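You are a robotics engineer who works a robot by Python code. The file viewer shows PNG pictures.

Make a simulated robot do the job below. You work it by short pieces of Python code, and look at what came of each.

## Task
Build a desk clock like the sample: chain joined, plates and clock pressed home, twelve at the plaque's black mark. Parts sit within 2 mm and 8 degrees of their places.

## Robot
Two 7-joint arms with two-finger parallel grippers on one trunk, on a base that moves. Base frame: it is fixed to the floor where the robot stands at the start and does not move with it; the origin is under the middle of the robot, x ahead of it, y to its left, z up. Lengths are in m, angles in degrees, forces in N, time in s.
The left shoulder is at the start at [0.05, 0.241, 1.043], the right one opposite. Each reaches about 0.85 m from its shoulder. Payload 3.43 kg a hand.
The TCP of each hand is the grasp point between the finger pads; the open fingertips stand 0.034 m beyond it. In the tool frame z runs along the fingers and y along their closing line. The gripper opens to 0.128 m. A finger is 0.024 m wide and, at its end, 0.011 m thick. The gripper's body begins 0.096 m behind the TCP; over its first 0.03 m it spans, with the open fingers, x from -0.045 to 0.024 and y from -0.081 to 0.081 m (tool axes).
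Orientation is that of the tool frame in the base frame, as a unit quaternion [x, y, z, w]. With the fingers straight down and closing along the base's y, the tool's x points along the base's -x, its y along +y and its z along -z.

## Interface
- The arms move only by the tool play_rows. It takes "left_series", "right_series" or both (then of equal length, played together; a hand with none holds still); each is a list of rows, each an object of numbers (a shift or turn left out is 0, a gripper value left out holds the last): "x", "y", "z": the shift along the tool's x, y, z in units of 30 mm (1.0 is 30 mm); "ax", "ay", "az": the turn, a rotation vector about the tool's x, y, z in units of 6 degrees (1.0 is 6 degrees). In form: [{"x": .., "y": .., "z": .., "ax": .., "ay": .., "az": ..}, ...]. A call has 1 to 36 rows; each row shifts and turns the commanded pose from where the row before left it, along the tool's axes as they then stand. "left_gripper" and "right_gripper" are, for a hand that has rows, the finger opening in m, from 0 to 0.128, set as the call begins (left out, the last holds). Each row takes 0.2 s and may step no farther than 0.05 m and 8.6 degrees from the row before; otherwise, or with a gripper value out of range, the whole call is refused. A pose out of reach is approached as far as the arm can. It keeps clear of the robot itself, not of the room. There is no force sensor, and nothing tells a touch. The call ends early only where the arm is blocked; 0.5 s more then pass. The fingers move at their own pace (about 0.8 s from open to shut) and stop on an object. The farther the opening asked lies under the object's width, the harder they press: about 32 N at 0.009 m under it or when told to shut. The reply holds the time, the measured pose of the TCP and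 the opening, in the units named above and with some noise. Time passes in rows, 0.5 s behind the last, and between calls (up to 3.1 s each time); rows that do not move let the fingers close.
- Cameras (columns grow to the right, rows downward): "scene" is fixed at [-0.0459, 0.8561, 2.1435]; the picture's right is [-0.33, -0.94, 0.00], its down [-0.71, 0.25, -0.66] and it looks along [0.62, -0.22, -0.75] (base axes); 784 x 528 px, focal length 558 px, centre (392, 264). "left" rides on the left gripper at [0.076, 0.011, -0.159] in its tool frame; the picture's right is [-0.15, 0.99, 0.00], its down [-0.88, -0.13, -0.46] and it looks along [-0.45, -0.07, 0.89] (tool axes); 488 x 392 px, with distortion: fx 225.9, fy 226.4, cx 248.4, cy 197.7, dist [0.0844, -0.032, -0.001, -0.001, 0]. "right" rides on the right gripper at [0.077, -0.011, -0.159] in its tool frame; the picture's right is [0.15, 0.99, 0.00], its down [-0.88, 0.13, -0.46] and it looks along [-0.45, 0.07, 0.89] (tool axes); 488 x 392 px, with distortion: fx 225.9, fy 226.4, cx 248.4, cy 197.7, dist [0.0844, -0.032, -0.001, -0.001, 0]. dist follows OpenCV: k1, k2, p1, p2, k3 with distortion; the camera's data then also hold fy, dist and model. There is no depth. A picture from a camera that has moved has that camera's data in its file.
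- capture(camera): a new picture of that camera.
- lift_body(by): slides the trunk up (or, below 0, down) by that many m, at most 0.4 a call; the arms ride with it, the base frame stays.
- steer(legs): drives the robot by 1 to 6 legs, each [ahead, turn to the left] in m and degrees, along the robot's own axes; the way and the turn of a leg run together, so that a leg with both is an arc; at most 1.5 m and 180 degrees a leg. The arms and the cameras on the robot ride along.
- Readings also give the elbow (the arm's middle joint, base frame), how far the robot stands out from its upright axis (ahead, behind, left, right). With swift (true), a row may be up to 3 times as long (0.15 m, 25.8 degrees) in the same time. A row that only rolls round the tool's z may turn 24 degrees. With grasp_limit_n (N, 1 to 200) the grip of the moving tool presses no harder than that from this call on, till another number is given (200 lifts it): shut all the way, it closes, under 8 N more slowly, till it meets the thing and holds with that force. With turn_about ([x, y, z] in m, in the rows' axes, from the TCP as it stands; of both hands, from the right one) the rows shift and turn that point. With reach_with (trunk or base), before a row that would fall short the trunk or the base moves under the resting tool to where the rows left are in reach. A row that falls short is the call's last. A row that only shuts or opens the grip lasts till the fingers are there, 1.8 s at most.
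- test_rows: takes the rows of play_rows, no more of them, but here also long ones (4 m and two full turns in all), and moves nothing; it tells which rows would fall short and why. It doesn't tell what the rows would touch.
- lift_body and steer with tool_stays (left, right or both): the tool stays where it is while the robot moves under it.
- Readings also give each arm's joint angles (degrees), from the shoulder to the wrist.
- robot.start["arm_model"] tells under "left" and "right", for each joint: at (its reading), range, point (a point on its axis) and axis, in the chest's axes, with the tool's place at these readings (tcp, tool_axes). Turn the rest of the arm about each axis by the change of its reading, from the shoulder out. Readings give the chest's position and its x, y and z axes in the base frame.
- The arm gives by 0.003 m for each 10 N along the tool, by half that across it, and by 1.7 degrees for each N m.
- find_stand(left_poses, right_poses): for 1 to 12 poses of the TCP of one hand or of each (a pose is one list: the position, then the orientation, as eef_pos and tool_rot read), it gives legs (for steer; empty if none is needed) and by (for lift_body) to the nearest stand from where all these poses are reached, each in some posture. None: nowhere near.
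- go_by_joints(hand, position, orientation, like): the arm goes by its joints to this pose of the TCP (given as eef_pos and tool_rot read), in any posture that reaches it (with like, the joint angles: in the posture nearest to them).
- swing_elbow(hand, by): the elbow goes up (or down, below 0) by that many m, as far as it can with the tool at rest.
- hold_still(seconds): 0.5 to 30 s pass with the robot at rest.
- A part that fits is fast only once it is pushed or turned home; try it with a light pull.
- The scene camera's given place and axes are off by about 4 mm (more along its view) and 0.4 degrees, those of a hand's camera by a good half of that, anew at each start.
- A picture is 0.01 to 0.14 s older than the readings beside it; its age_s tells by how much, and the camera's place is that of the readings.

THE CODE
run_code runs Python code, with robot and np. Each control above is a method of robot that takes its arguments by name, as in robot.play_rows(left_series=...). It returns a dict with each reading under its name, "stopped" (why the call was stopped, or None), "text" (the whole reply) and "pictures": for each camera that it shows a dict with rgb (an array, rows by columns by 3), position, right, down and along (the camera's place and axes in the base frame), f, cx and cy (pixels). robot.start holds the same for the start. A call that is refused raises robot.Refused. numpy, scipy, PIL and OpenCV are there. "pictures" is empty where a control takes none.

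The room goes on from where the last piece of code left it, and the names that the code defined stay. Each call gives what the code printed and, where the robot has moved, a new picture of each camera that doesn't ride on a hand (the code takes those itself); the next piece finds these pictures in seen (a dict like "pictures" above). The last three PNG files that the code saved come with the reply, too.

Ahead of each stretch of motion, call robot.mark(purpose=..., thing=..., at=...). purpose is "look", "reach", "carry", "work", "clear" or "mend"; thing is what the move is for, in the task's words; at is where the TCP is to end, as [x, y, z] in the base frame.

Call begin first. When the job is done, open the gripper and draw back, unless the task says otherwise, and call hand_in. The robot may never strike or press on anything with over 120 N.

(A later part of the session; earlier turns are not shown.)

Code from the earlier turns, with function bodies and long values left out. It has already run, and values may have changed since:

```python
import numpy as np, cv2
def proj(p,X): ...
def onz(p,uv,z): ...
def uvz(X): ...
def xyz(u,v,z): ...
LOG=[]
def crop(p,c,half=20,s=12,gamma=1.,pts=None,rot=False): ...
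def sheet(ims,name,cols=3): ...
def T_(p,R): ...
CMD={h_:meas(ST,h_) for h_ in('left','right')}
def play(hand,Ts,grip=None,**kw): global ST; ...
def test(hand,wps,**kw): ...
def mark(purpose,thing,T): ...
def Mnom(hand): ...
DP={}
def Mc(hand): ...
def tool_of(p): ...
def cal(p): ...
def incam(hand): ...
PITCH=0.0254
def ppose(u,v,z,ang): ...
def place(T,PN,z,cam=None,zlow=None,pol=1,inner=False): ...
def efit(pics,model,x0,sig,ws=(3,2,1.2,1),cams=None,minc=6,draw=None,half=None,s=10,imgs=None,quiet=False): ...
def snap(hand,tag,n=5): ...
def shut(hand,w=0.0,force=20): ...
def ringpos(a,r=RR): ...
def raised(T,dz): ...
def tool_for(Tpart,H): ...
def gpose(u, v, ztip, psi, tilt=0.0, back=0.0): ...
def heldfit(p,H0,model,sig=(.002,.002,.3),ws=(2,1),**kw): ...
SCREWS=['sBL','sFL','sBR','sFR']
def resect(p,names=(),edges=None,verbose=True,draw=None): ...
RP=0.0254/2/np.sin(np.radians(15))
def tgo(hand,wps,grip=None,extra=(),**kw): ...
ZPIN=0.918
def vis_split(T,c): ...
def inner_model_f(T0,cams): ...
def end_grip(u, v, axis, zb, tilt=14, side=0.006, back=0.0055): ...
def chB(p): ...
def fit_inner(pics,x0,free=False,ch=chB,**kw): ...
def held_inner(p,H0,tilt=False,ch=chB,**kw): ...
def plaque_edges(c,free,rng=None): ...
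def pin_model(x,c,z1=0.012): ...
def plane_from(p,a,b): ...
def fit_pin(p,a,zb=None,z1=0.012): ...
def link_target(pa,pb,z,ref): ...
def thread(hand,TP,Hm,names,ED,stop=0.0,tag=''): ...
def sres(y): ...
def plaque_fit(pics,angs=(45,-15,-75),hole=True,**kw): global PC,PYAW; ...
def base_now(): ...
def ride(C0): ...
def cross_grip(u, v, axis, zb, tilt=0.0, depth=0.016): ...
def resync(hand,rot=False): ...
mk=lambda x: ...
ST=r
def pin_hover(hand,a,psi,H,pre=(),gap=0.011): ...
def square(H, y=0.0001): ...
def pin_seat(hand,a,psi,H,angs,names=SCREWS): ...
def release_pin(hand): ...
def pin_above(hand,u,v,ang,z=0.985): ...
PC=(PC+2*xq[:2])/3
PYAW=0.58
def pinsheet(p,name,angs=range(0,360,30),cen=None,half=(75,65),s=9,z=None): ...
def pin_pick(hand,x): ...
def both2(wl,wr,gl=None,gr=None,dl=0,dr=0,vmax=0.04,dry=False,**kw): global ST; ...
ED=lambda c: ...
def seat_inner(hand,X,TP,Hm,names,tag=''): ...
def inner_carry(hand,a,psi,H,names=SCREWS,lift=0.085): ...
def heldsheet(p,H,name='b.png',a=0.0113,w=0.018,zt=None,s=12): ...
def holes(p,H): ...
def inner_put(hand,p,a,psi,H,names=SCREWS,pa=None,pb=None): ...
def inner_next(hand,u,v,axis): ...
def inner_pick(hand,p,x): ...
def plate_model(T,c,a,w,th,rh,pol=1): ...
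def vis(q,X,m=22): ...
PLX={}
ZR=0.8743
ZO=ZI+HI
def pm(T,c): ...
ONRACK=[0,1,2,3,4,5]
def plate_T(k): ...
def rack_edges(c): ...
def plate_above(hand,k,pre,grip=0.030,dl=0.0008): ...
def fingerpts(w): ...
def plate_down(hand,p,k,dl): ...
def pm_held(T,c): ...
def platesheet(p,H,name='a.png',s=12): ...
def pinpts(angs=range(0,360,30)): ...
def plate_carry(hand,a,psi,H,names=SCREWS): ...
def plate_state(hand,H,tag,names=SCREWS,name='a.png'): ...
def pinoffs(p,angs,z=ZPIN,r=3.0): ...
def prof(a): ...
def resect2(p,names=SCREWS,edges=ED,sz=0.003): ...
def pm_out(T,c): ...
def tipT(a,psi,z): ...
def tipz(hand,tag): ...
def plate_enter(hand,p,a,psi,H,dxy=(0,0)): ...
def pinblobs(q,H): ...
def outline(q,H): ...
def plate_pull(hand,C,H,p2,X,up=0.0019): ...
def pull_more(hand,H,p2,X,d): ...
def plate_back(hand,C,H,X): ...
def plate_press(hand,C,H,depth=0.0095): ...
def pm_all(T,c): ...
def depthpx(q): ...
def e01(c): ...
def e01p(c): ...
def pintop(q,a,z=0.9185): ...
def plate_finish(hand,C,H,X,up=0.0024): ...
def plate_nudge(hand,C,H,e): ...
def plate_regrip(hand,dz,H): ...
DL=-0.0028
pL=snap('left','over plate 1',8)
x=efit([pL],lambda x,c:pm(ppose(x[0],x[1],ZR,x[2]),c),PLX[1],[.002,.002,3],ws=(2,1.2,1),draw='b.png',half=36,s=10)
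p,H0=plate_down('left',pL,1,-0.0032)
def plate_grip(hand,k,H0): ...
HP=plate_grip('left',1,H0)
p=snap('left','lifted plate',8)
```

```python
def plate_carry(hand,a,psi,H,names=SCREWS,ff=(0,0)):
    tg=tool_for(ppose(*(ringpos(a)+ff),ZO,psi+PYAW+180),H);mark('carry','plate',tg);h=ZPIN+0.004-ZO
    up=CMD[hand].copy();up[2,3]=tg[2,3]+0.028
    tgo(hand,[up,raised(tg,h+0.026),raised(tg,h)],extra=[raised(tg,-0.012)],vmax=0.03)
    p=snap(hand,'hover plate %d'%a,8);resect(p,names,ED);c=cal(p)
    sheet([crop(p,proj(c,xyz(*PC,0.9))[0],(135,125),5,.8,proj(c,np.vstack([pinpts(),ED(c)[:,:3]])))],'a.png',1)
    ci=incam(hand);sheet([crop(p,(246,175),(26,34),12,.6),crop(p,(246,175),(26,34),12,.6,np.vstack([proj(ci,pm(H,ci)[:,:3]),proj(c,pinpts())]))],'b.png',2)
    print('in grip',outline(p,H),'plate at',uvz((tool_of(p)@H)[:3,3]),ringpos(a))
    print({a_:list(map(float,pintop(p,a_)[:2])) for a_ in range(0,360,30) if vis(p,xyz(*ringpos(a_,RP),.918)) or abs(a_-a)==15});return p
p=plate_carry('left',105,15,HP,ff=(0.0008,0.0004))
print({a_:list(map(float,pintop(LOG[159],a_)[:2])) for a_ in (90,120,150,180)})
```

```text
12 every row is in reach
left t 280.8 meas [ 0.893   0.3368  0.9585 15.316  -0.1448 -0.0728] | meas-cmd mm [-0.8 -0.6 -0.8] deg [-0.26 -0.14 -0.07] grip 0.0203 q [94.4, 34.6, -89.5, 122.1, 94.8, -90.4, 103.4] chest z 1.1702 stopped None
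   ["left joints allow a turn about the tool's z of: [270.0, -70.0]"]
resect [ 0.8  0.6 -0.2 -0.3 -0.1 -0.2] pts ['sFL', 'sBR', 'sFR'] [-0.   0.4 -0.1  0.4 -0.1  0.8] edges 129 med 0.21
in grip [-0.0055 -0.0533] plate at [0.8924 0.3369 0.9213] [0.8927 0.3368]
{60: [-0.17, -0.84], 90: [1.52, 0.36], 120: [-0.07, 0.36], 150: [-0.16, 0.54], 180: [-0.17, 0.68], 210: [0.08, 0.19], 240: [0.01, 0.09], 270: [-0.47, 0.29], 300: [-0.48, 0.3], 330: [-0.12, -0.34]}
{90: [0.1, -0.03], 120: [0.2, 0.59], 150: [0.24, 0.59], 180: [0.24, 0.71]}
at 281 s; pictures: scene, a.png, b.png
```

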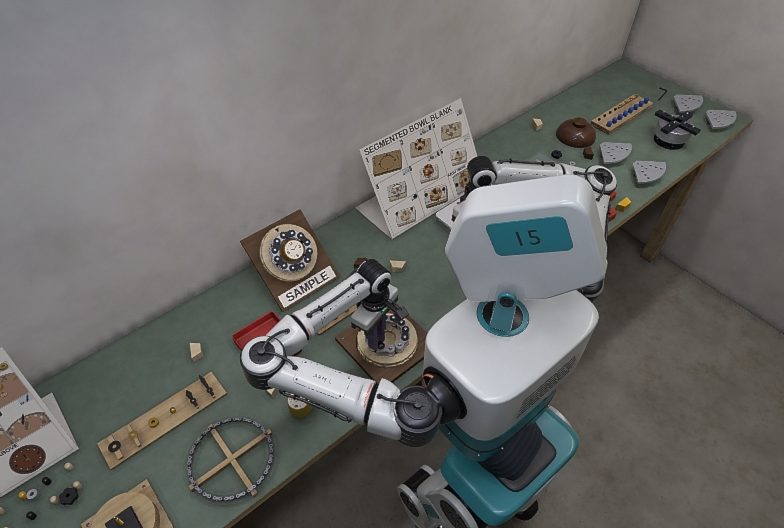

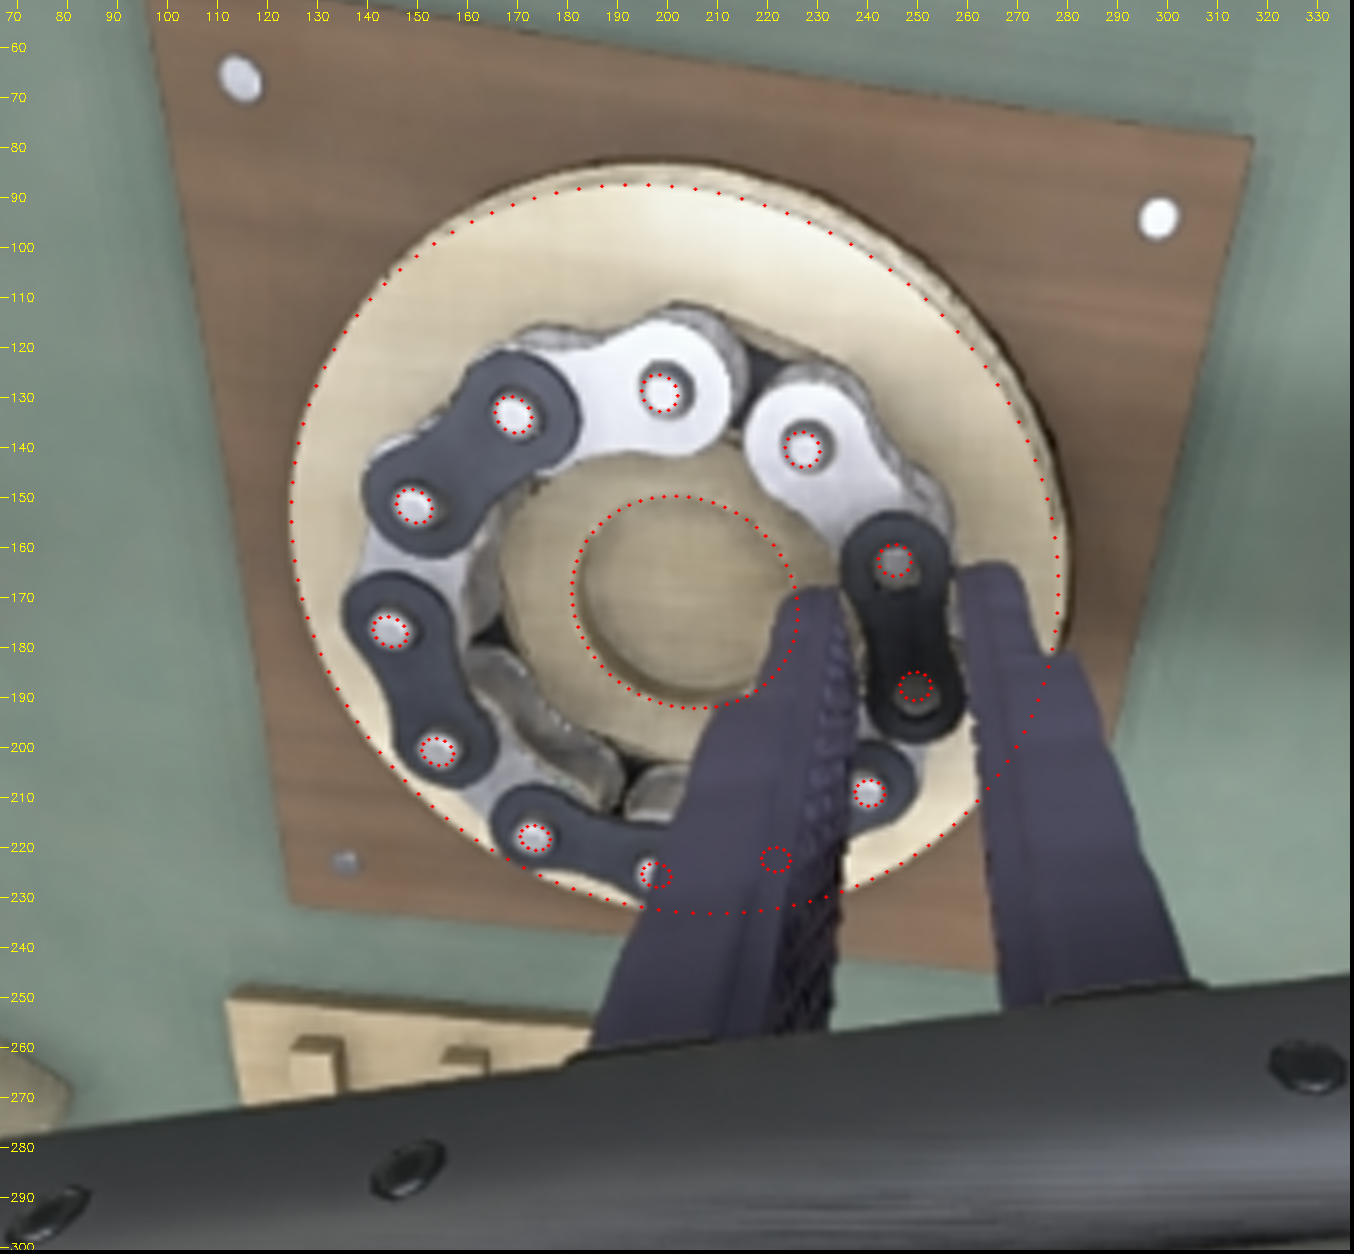

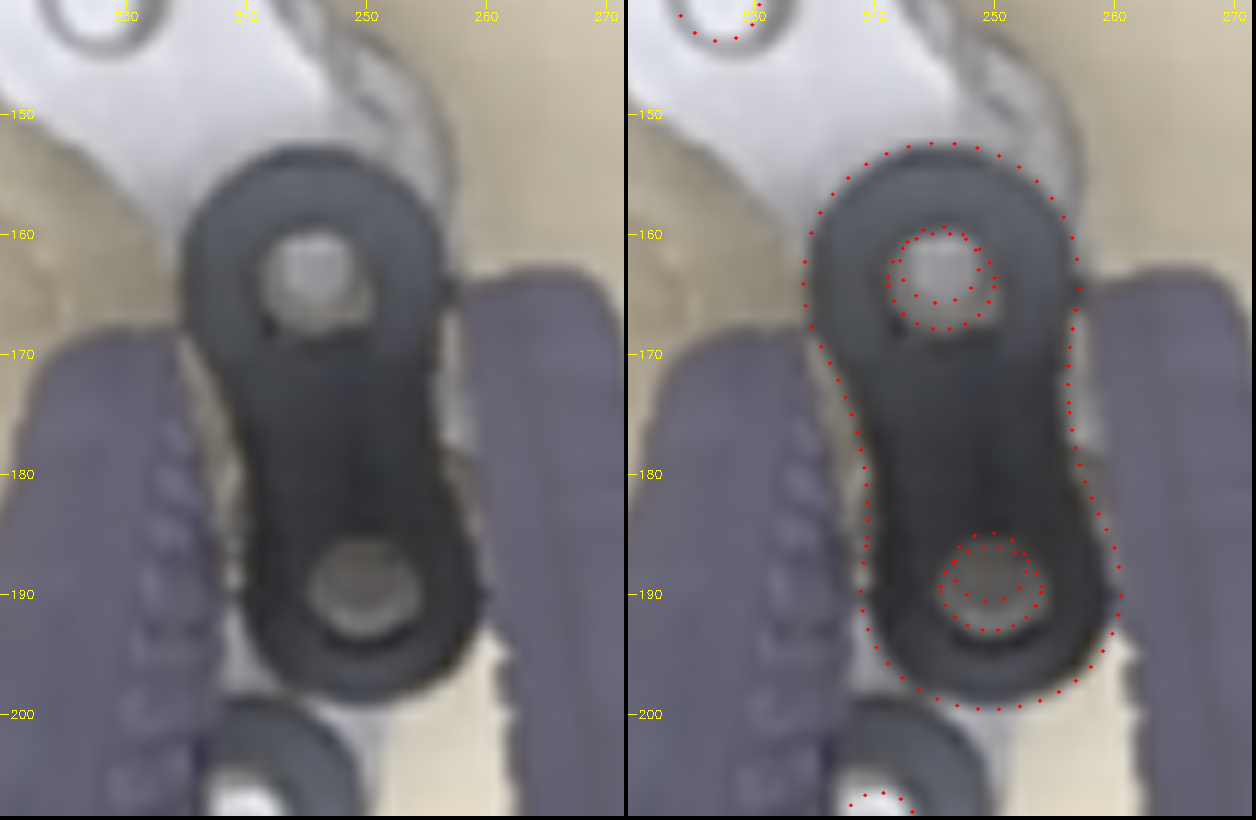

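```python
p1,X,C=plate_enter('left',p,105,15-1.1,HP,(-0.0001,0.00012));depthpx(p1)
res=plate_finish('left',C,HP,X,0.002)
```

```text
off [-1.01 -0.17 -0.71] [-0.17  0.13 -0.26]
left t 281.9 meas [ 0.8934  0.3368  0.9533 14.8087 -0.2889 -0.1468] | meas-cmd mm [-0.6 -0.5 -0.1] deg [ 0.07 -0.46 -0.28] grip 0.0203 q [93.9, 34.5, -89.9, 122.0, 94.0, -90.1, 102.8] chest z 1.1702 stopped None
   ["left joints allow a turn about the tool's z of: [270.0, -70.0]"]
resect [ 0.4  0.4 -0.8 -0.  -0.3 -0.1] pts ['sFL', 'sBR', 'sFR'] [ 0.   0.5 -0.1  0.5 -0.1  0.7] edges 125 med 0.17
plate at [0.8932 0.3368 0.9163] over seat 3.88 mm lag mm [0.77 0.04 0.88]
off target mm [ 0.66 -0.09]
165 plate on pins 105    tips 919.54 outline [ 1.09 -0.4 ] pin-hole px [-0.08 -0.5   0.15 -0.17]
left t 283.0 meas [ 0.8933  0.337   0.9491 14.8092  0.0379 -0.2533] | meas-cmd mm [-0.7 -0.2  9.5] deg [ 0.07 -0.13 -0.39] grip 0.0203 q [93.2, 34.4, -90.3, 122.0, 93.0, -89.7, 102.9] chest z 1.1696 stopped None
   ["left joints allow a turn about the tool's z of: [270.0, -70.0]"]
resect [ 0.3  0.   0.7 -0.1  0.4 -0.1] pts ['sFL', 'sBR', 'sFR'] [-0.   0.6 -0.2  0.2 -0.2  0.5] edges 122 med 0.18
plate at [0.8929 0.3364 0.9117] over seat -0.71 mm lag mm [ 0.2  -0.38 10.09]
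tips 0.9149548657850224 in grip [-0.1295 -0.0156]
166 plate pressed        tips 914.95 outline [ 1.07 -0.33] pin-hole px [-0.44  0.86 -0.16  1.5 ]
left t 284.2 meas [ 0.8927  0.3375  0.9515 14.8088 -0.1799 -0.1823] | meas-cmd mm [-1.2  0.2 -0.2] deg [ 0.07 -0.35 -0.32] grip 0.0203 q [93.4, 34.6, -89.9, 122.2, 93.6, -90.0, 102.9] chest z 1.1698 stopped None
   ["left joints allow a turn about the tool's z of: [270.0, -70.0]"]
resect [-0.1 -1.1  0.8 -0.2  0.1 -0.3] pts ['sFL', 'sBR', 'sFR'] [-0.   0.5 -0.   0.4 -0.2  0.7] edges 128 med 0.19
plate at [0.8927 0.3368 0.9136] over seat 1.21 mm lag mm [ 0.24  0.02 -0.08]
rise 1.92 mm; pins moved px [ 0.08  0.02  0.04 -0.  ] (loose would be -0.86 in rows); plate moved in grip mm [ 0.01 -0.06]
FAST
at 284 s; pictures: scene, a.png, b.png
```

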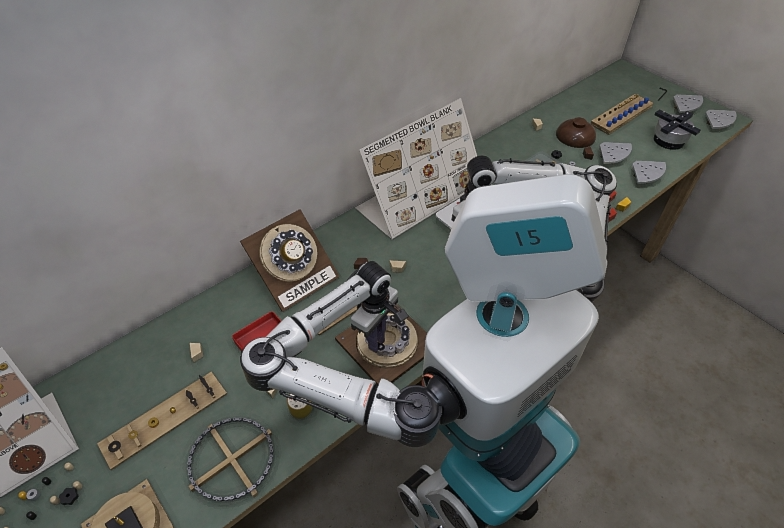

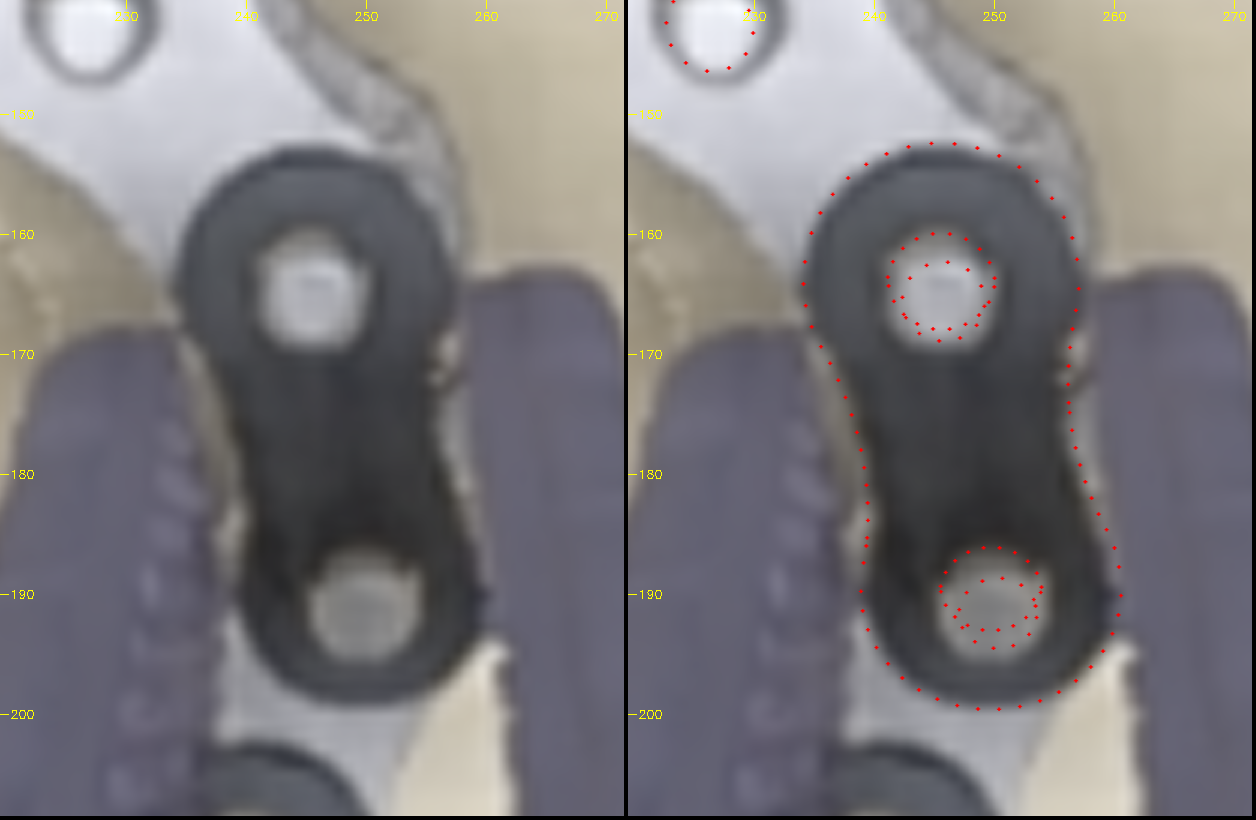

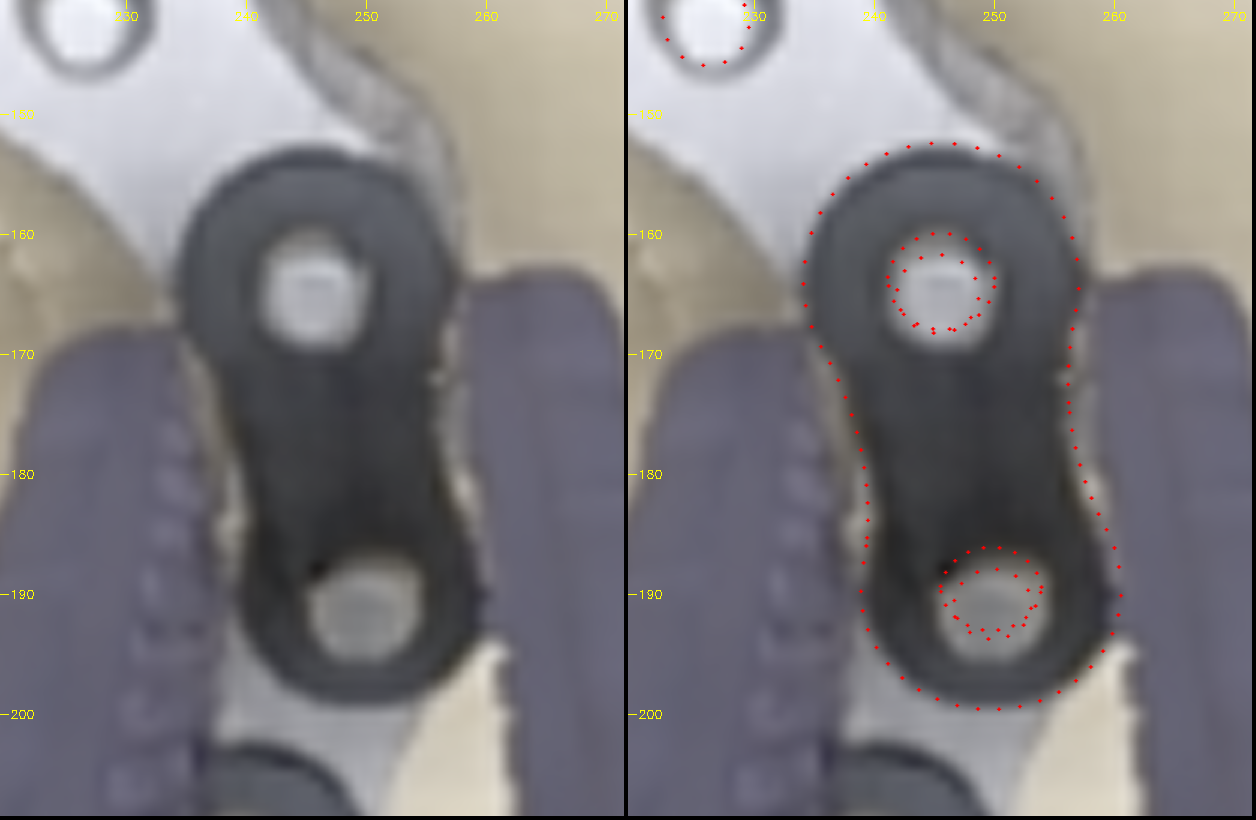

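```python
q=plate_back('left',C,HP,res[1])
g=gpose(*PLX[0][:2],ZR-DL,PLX[0][2]);tg=gpose(*ringpos(165),ZO-0.012,-105)
r=test('left',[raised(CMD['left'],0.04),raised(g,0.075),g,raised(g,0.075),raised(tg,0.05),tg]);assert 'every row' in r['text']
def rack_edges(c): return np.vstack([pm(plate_T(k),c) for k in ONRACK])
pL,x=plate_above('left',0,[raised(CMD['left'],0.035)],grip=None,dl=-0.0012)
```

```text
left t 284.8 meas [ 0.8931  0.3369  0.9496 14.8088 -0.1799 -0.1823] | meas-cmd mm [-0.8 -0.4  1. ] deg [ 0.07 -0.35 -0.32] grip 0.0203 q [93.2, 34.5, -90.1, 122.2, 93.2, -89.9, 102.9] chest z 1.17 stopped None
   ["left joints allow a turn about the tool's z of: [270.0, -70.0]"]
resect [ 0.4  0.3  0.2 -0.2  0.1 -0.1] pts ['sFL', 'sBR', 'sFR'] [ 0.   0.6 -0.1  0.4 -0.2  0.6] edges 125 med 0.19
plate at [0.8928 0.3369 0.9118] over seat -0.62 mm lag mm [0.28 0.11 1.19]
back to within 0.09 mm
left t 285.8 meas [ 0.8931  0.3369  0.9497 14.809  -0.071  -0.2178] | meas-cmd mm [-0.8 -0.4  1.1] deg [ 0.07 -0.24 -0.35] grip 0.0303 q [93.2, 34.6, -90.1, 122.2, 93.2, -89.9, 102.9] chest z 1.1699 stopped None
   ["left joints allow a turn about the tool's z of: [270.0, -70.0]"]
fail 169 sBL [270.5463 240.6387] None
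resect [ 0.5  0.3  0.1 -0.2 -0.  -0.1] pts ['sFL', 'sBR', 'sFR'] [ 0.   0.6 -0.1  0.4 -0.2  0.6] edges 123 med 0.18
27 every row is in reach
9 every row is in reach
left t 288.0 meas [ 1.0818  0.3907  0.9236  0.2627 -0.3807 -0.1609] | meas-cmd mm [ 0.4 -0.4  0.1] deg [ 0.33 -0.38 -0.16] grip 0.0303 q [89.8, 29.3, -91.4, 79.7, 90.5, -88.5, 51.0] chest z 1.1682 stopped None
   ["left joints allow a turn about the tool's z of: [220.0, -120.0]"]
resect [ 0.9 -0.8 -1.   0.1 -0.  -0.5] pts ['sBL'] [-0.3 -0. ] edges 112 med 0.12
fit [ 1.0815  0.3911 -0.2123] sd [0.0001 0.     0.228 ] n 112 med px 0.13
vs stored [-0.01  0.02 -0.14]
at 288 s; pictures: scene, c.png, a.png, b.png
```

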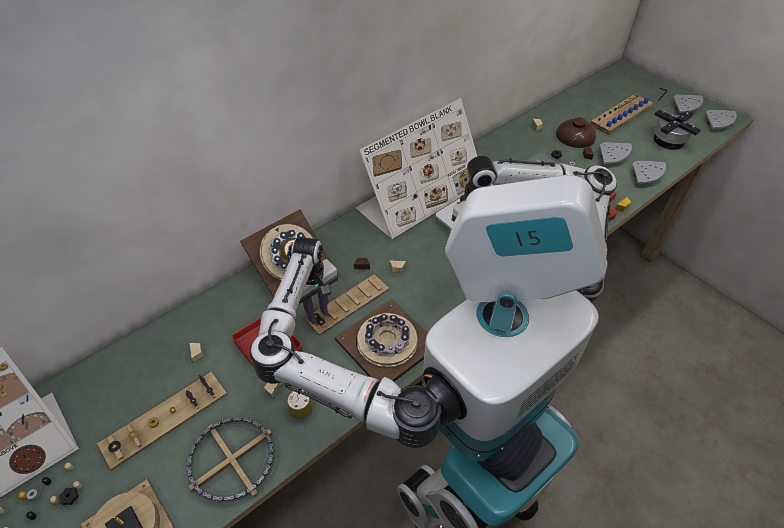

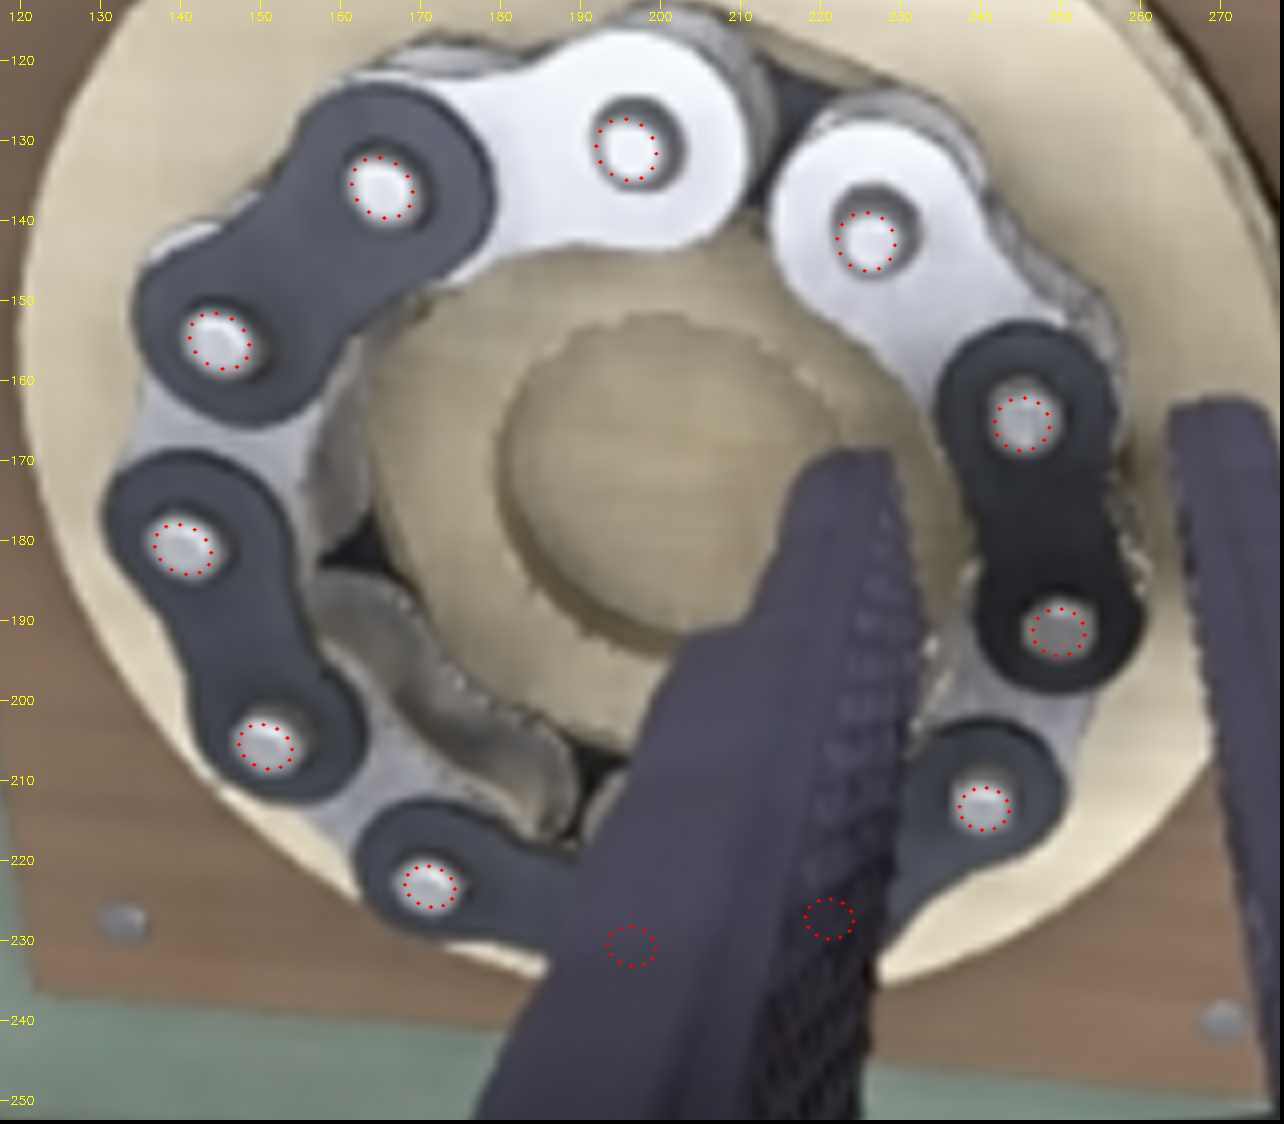

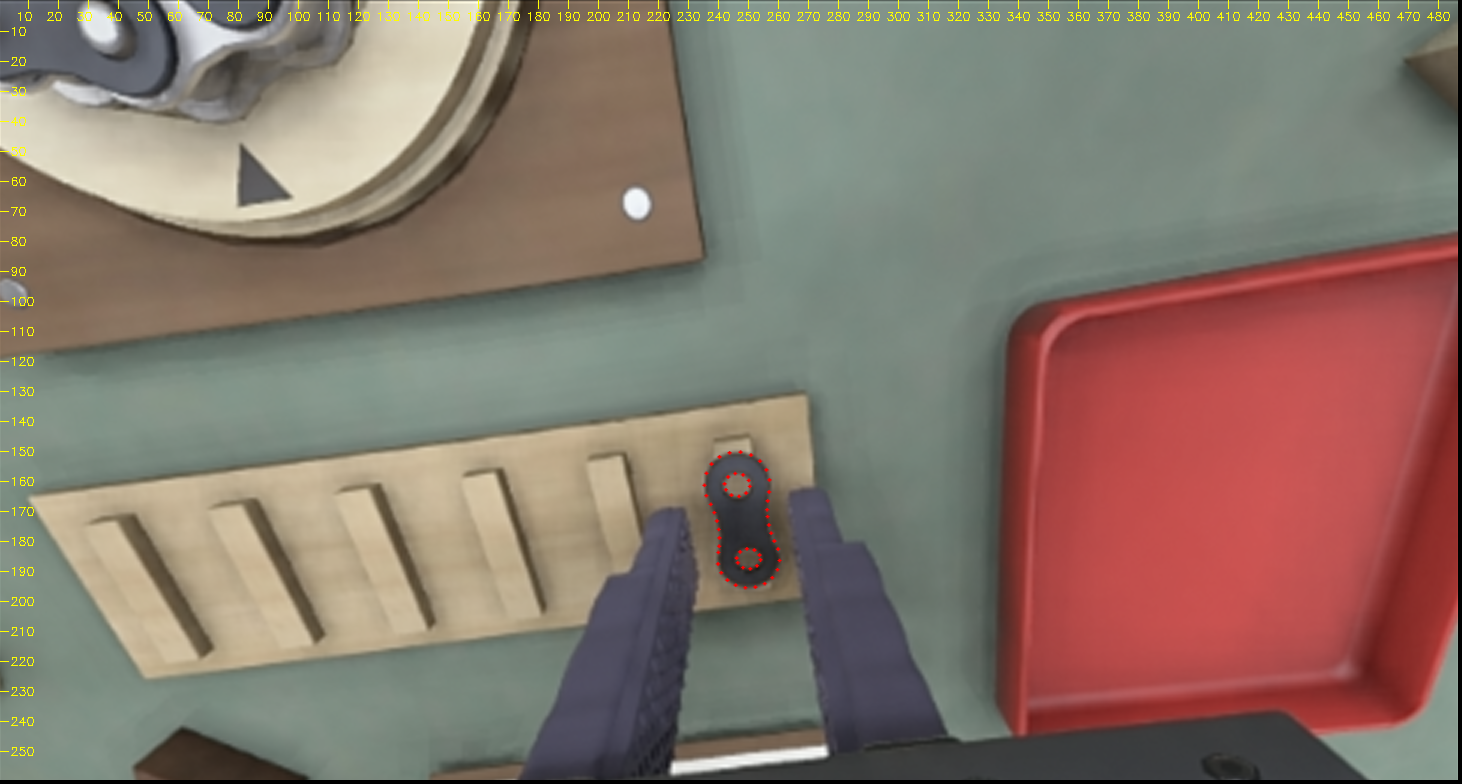

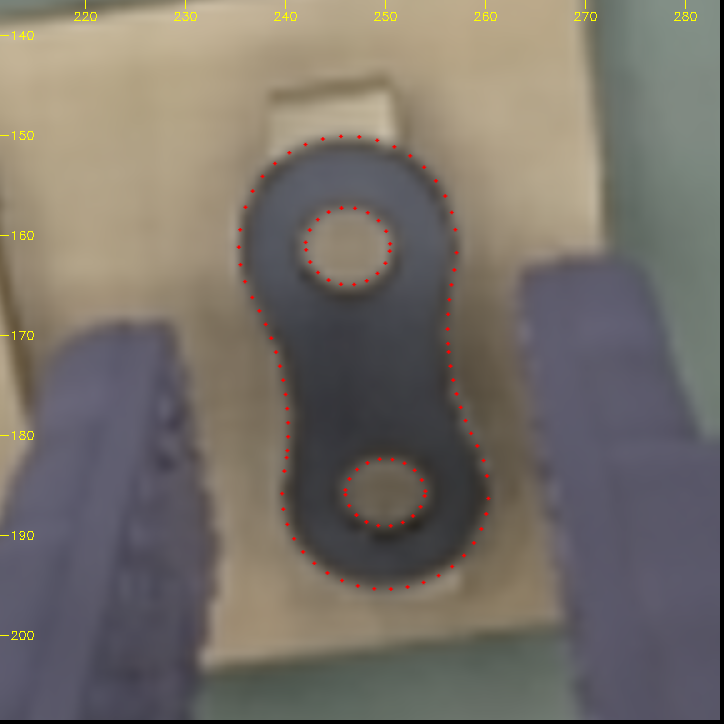

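```python
def rect(L,W,n=40):
    s=np.linspace(-.47,.47,n);t=np.linspace(-.42,.42,n//3);P_=[];N_=[]
    for sg in(-1,1):
        P_+=[np.c_[np.full(len(s),sg*L/2),s*W],np.c_[t*L,np.full(len(t),sg*W/2)]];N_+=[np.tile([sg,0],(len(s),1)),np.tile([0,sg],(len(t),1))]
    return np.vstack(P_),np.vstack(N_).astype(float)
def board_m(x,c):
    T=ppose(x[0],x[1],x[2],x[3]);E=place(T,rect(x[4],x[5]),0,pol=-1)
    return E
q=LOG[160];c=cal(q)
print([uvz(onz(c,uv,0.865)) for uv in[(55,169.5),(311,114.5),(316.5,184),(92.5,227.5)]])
P4=np.array([uvz(onz(c,uv,0.865)) for uv in[(55,169.5),(311,114.5),(316.5,184),(92.5,227.5)]])
x0=[*P4[:,:2].mean(0),0.865,0,(P4[2,0]+P4[3,0]-P4[0,0]-P4[1,0])/2,(P4[1,1]+P4[2,1]-P4[0,1]-P4[3,1])/2]
BX=efit([LOG[i] for i in (160,161,145,146,129,130,118,119,90)],board_m,x0,[.002,.002,.002,1,.002,.002],ws=(2,1.2,1),minc=4)
def rack_edges(c): return np.vstack([pm(plate_T(k),c) for k in ONRACK]+[board_m(BX,c)])
eb=lambda c:np.vstack([pm(plate_T(0),c),board_m(BX,c)])
for q in (LOG[160],LOG[161],pL): print(q['id'],resect2(q,['sBL'],eb),uvz(tool_of(q)[:3,3]),uvz(q['tcp']))
resect(pL,SCREWS,rack_edges);c=cal(pL)
sheet([crop(pL,(160,180),(160,70),4,.8,proj(c,rack_edges(c)[:,:3]))],'a.png',1)
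```

```text
[array([1.0457, 0.1658, 0.865 ]), array([1.0469, 0.4159, 0.865 ]), array([1.1156, 0.4155, 0.865 ]), array([1.1151, 0.1651, 0.865 ])]
fit [ 1.0807  0.2913  0.866  -0.2536  0.0693  0.2488] sd [0.     0.     0.0001 0.0107 0.     0.0001] n 811 med px 0.11
160 [1.0847 0.3504 0.9229] [1.0845 0.3501 0.9234] [1.0846 0.3482 0.9218]
161 [1.0864 0.351  0.9112] [1.0863 0.351  0.9116] [1.0867 0.3508 0.9108]
170 [1.0808 0.3911 0.9233] [1.0809 0.3911 0.9231] [1.0818 0.3907 0.9236]
resect [ 0.9 -0.8 -1.2  0.2  0.1 -0.1] pts ['sBL'] [-0.4  0. ] edges 202 med 0.09
at 288 s; pictures: a.png
```

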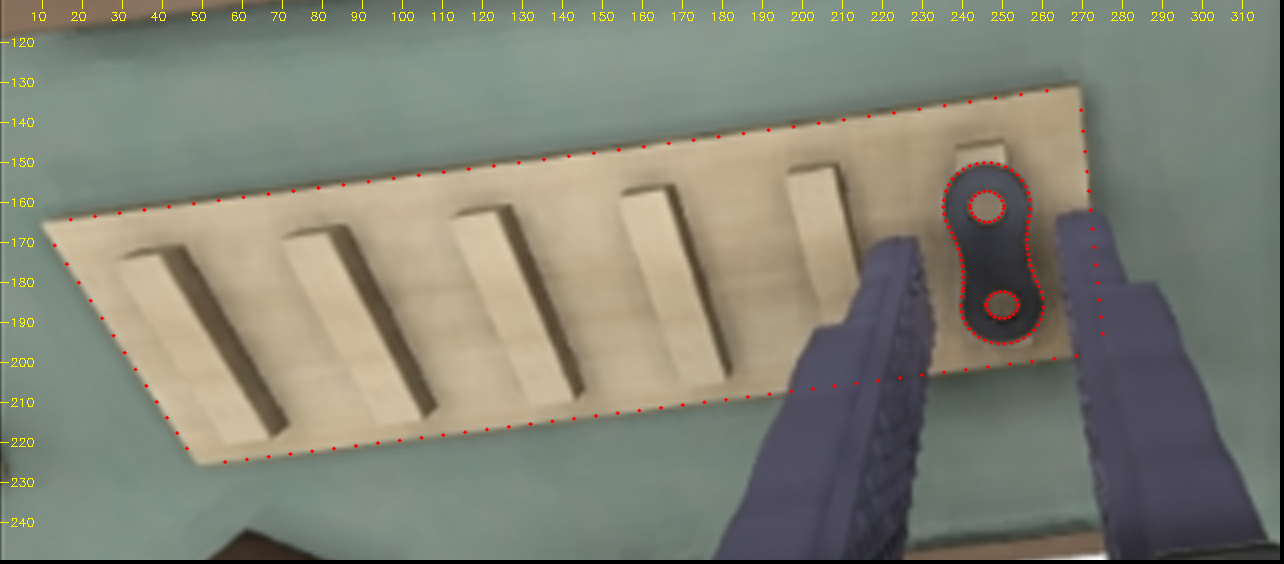

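```python
p,H0=plate_down('left',pL,0,-0.0029)
assert 0.0365<H0[2,3]<0.0375
HP=plate_grip('left',0,H0)
p=plate_carry('left',165,-105,HP,ff=(0.0004,0.0008))
```

```text
off [-0.61  0.03 -0.37] [-0.13  0.32  0.2 ]
left t 289.2 meas [ 1.0842  0.3895  0.9106 -0.2086  0.0419  0.2253] | meas-cmd mm [ 2.2 -1.6 -1. ] deg [ 0.06 -0.28  0.1 ] grip 0.0303 q [88.8, 29.0, -91.9, 79.7, 89.2, -87.5, 50.9] chest z 1.1682 stopped None
   ["left joints allow a turn about the tool's z of: [220.0, -120.0]"]
resect [ 2.4  1.  -0.8 -0.2  0.2  1.3] pts ['sBL'] [-0.5  0. ] edges 200 med 0.10
[[ 1.     -0.0048 -0.002   0.0001]
 [-0.0048 -1.      0.0031  0.0005]
 [-0.002  -0.0031 -1.      0.0371]
 [ 0.      0.      0.      1.    ]] tips under the plate by -3.10 mm
left t 290.0 meas [ 1.0842  0.3895  0.9104 -0.2086  0.0419  0.2253] | meas-cmd mm [ 2.2 -1.6 -1.2] deg [ 0.06 -0.28  0.1 ] grip 0.0202 q [88.8, 29.0, -91.9, 79.7, 89.2, -87.4, 50.9] chest z 1.1681 stopped None
   ["left joints allow a turn about the tool's z of: [220.0, -120.0]"]
fit [-0.0001  0.0001 -0.0004] sd [0.0001 0.0001 0.01  ] n 66 med px 0.12
[-0.     -0.0001  0.0371] 0.0202
20 every row is in reach
left t 294.3 meas [   0.86      0.3045    0.9611 -104.4902    0.4756   -0.1906] | meas-cmd mm [-0.1  0.8  2. ] deg [-0.07  0.48 -0.19] grip 0.0202 q [92.2, 27.8, -85.9, 124.8, 94.7, -92.7, -6.9] chest z 1.1657 stopped None
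   ["left joints allow a turn about the tool's z of: [160.0, -180.0]"]
resect [-0.2 -0.5  2.3  0.3  0.4  0.2] pts ['sBL', 'sFL', 'sBR', 'sFR'] [0.4 0.1 0.2 0.  0.2 0.3 0.4 0.1] edges 141 med 0.23
in grip [ 0.4861 -0.215 ] plate at [0.8598 0.3038 0.9227] [0.8595 0.3029]
{0: [-0.1, -0.15], 30: [-0.12, -0.2], 60: [-0.45, -0.06], 90: [-0.4, 0.02], 120: [-0.52, 0.21], 150: [0.19, 0.55], 180: [0.46, 1.07], 270: [-0.44, 0.36], 300: [-0.5, 0.33], 330: [-0.0, -0.08]}
at 294 s; pictures: scene, c.png, a.png, b.png
```

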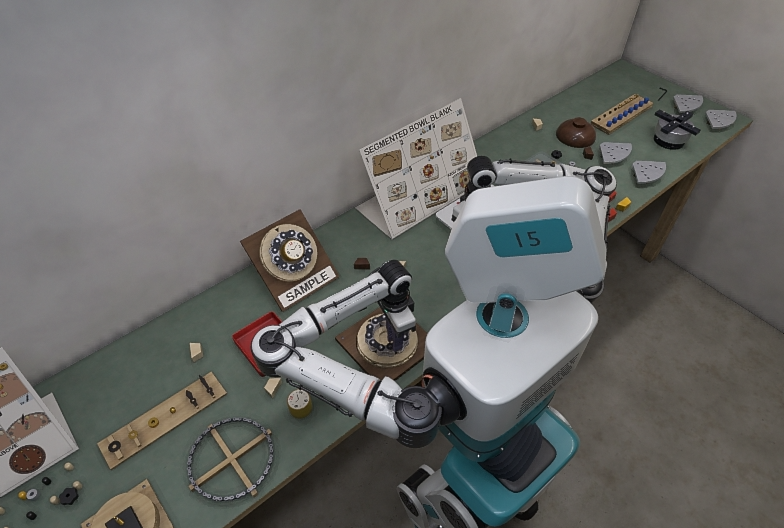

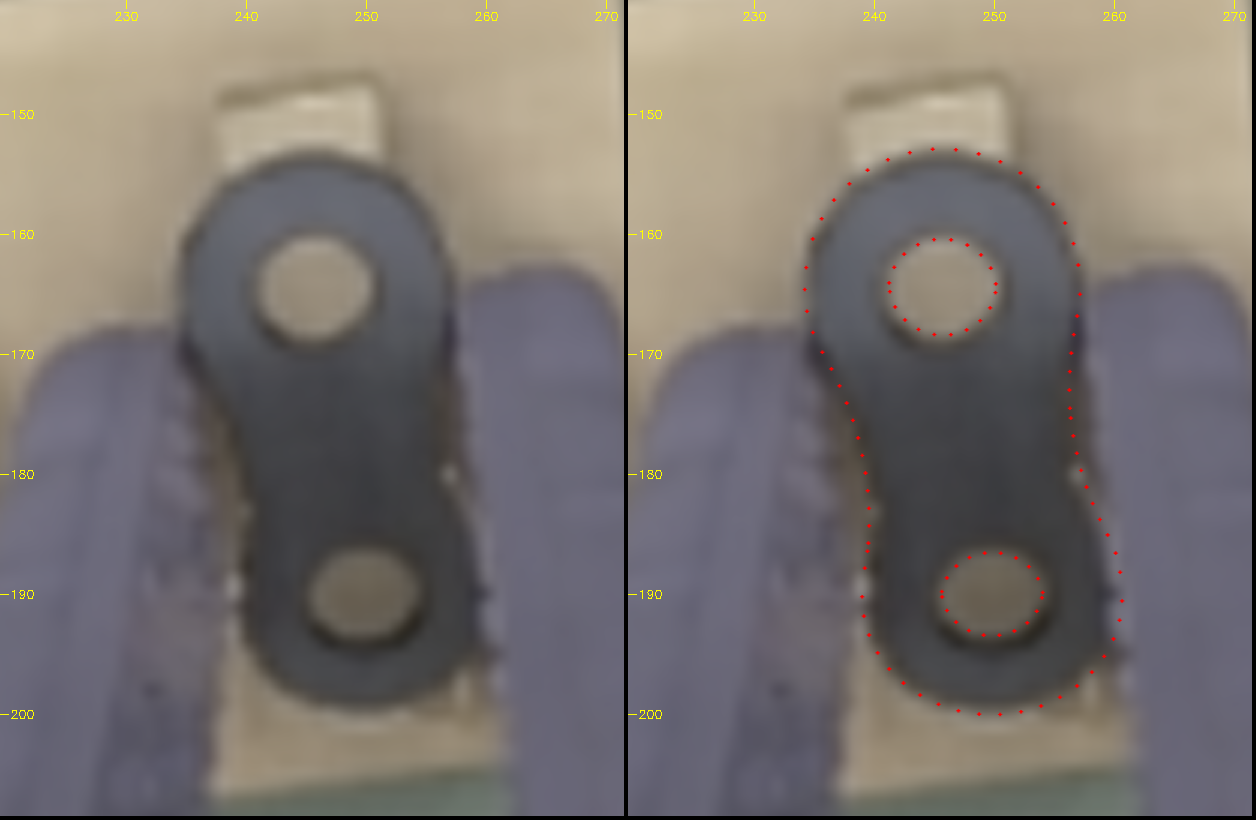

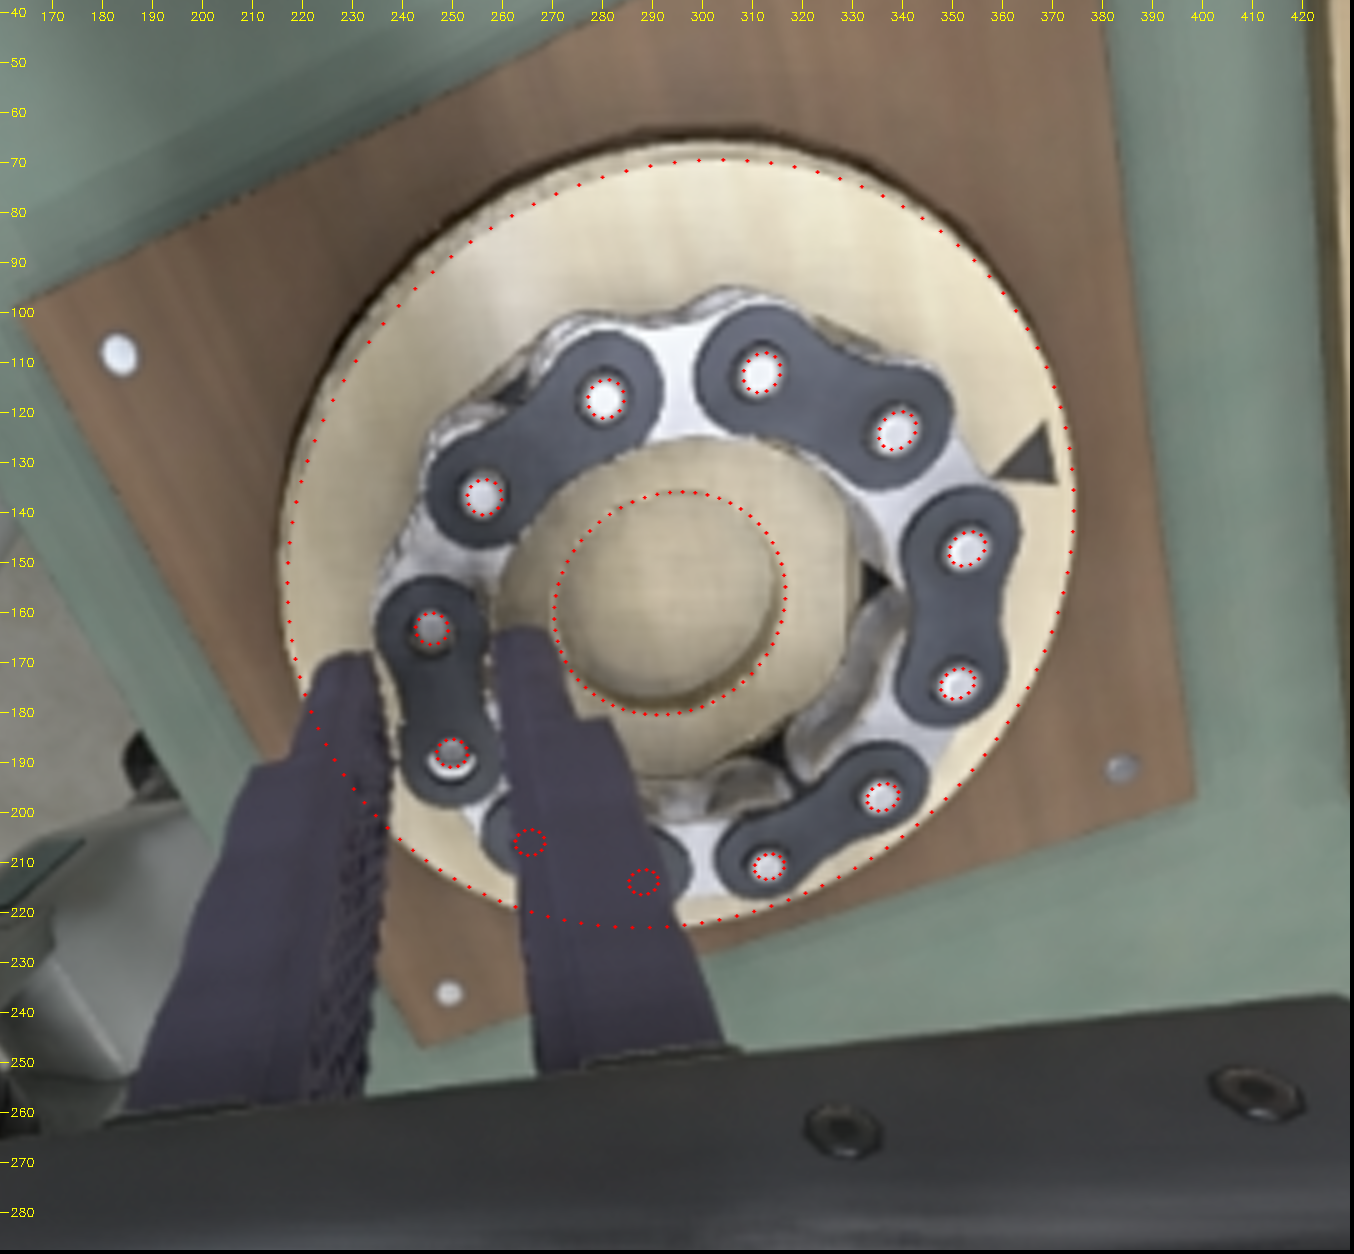

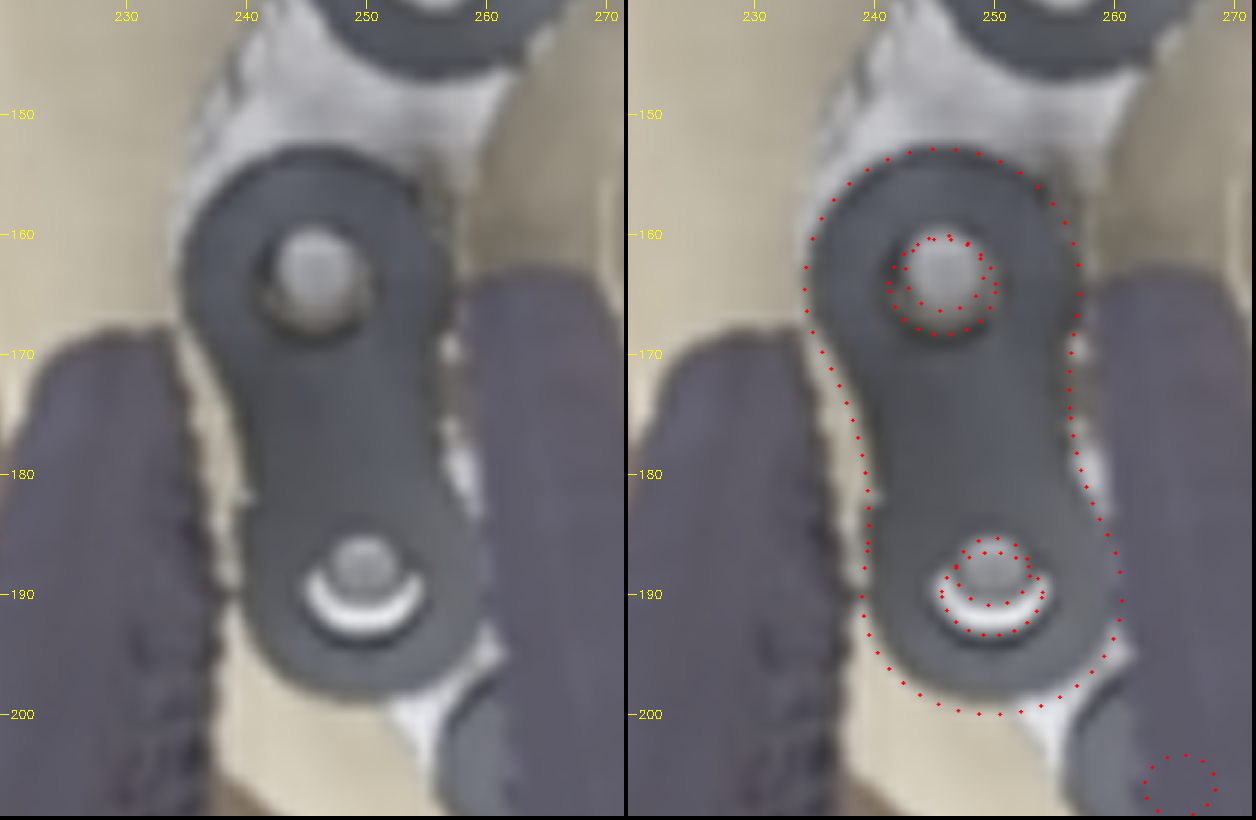

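```python
pg=LOG[-2];print(pg['tag'],p['tag'])
p_b=snap('left','hover again',16);resect(p_b,SCREWS,ED)
ci=incam('left')
for q in (LOG[162],LOG[163],LOG[164],pg,p,p_b):
    out=[]
    for s in(1,-1):
        def m(x,c,s=s):
            T=HP@T_([x[0],x[1],0],np.eye(3));E=plate_model(T@T_([0,0,.00065],np.eye(3)),c,0.0102+x[2],0.0161,0.0017,0.004);loc=(E[:,:3]-T[:3,3])@T[:3,:3]
            r=np.hypot(loc[:,0]-s*PITCH/2,loc[:,1]);return E[(r>0.006)&(loc[:,0]*s>0.0140)]
        x=efit([q],m,[0,0,0],[.002,.002,.0005],ws=(1.5,1),minc=3,cams=[ci],quiet=True);out.append(np.round(x*1000,2))
    print(q['id'],q['tag'],out)
sheet([crop(q,(247,176),(17,28),16,.6) for q in (pg,p_b)],'a.png',2)
```

```text
gripped plate hover plate 165
resect [-0.2 -0.5  2.3  0.3  0.4  0.2] pts ['sBL', 'sFL', 'sBR', 'sFR'] [0.4 0.1 0.2 0.  0.2 0.2 0.4 0.1] edges 141 med 0.25
162 gripped plate [array([0.34, 0.03, 0.14]), array([0.51, 0.07, 0.05])]
163 lifted plate [array([0.43, 0.05, 0.04]), array([ 0.39,  0.18, -0.1 ])]
164 hover plate 105 [array([ 0.45, -0.02, -0.09]), array([ 0.68, -0.14,  0.05])]
172 gripped plate [array([-0.18, -0.  ,  0.17]), array([0.15, 0.23, 0.07])]
173 hover plate 165 [array([ 0.2 , -0.28,  0.16]), array([ 0.55,  0.08, -0.2 ])]
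174 hover again [array([ 0.21, -0.28,  0.16]), array([ 0.55,  0.08, -0.2 ])]
at 294 s; pictures: a.png
```

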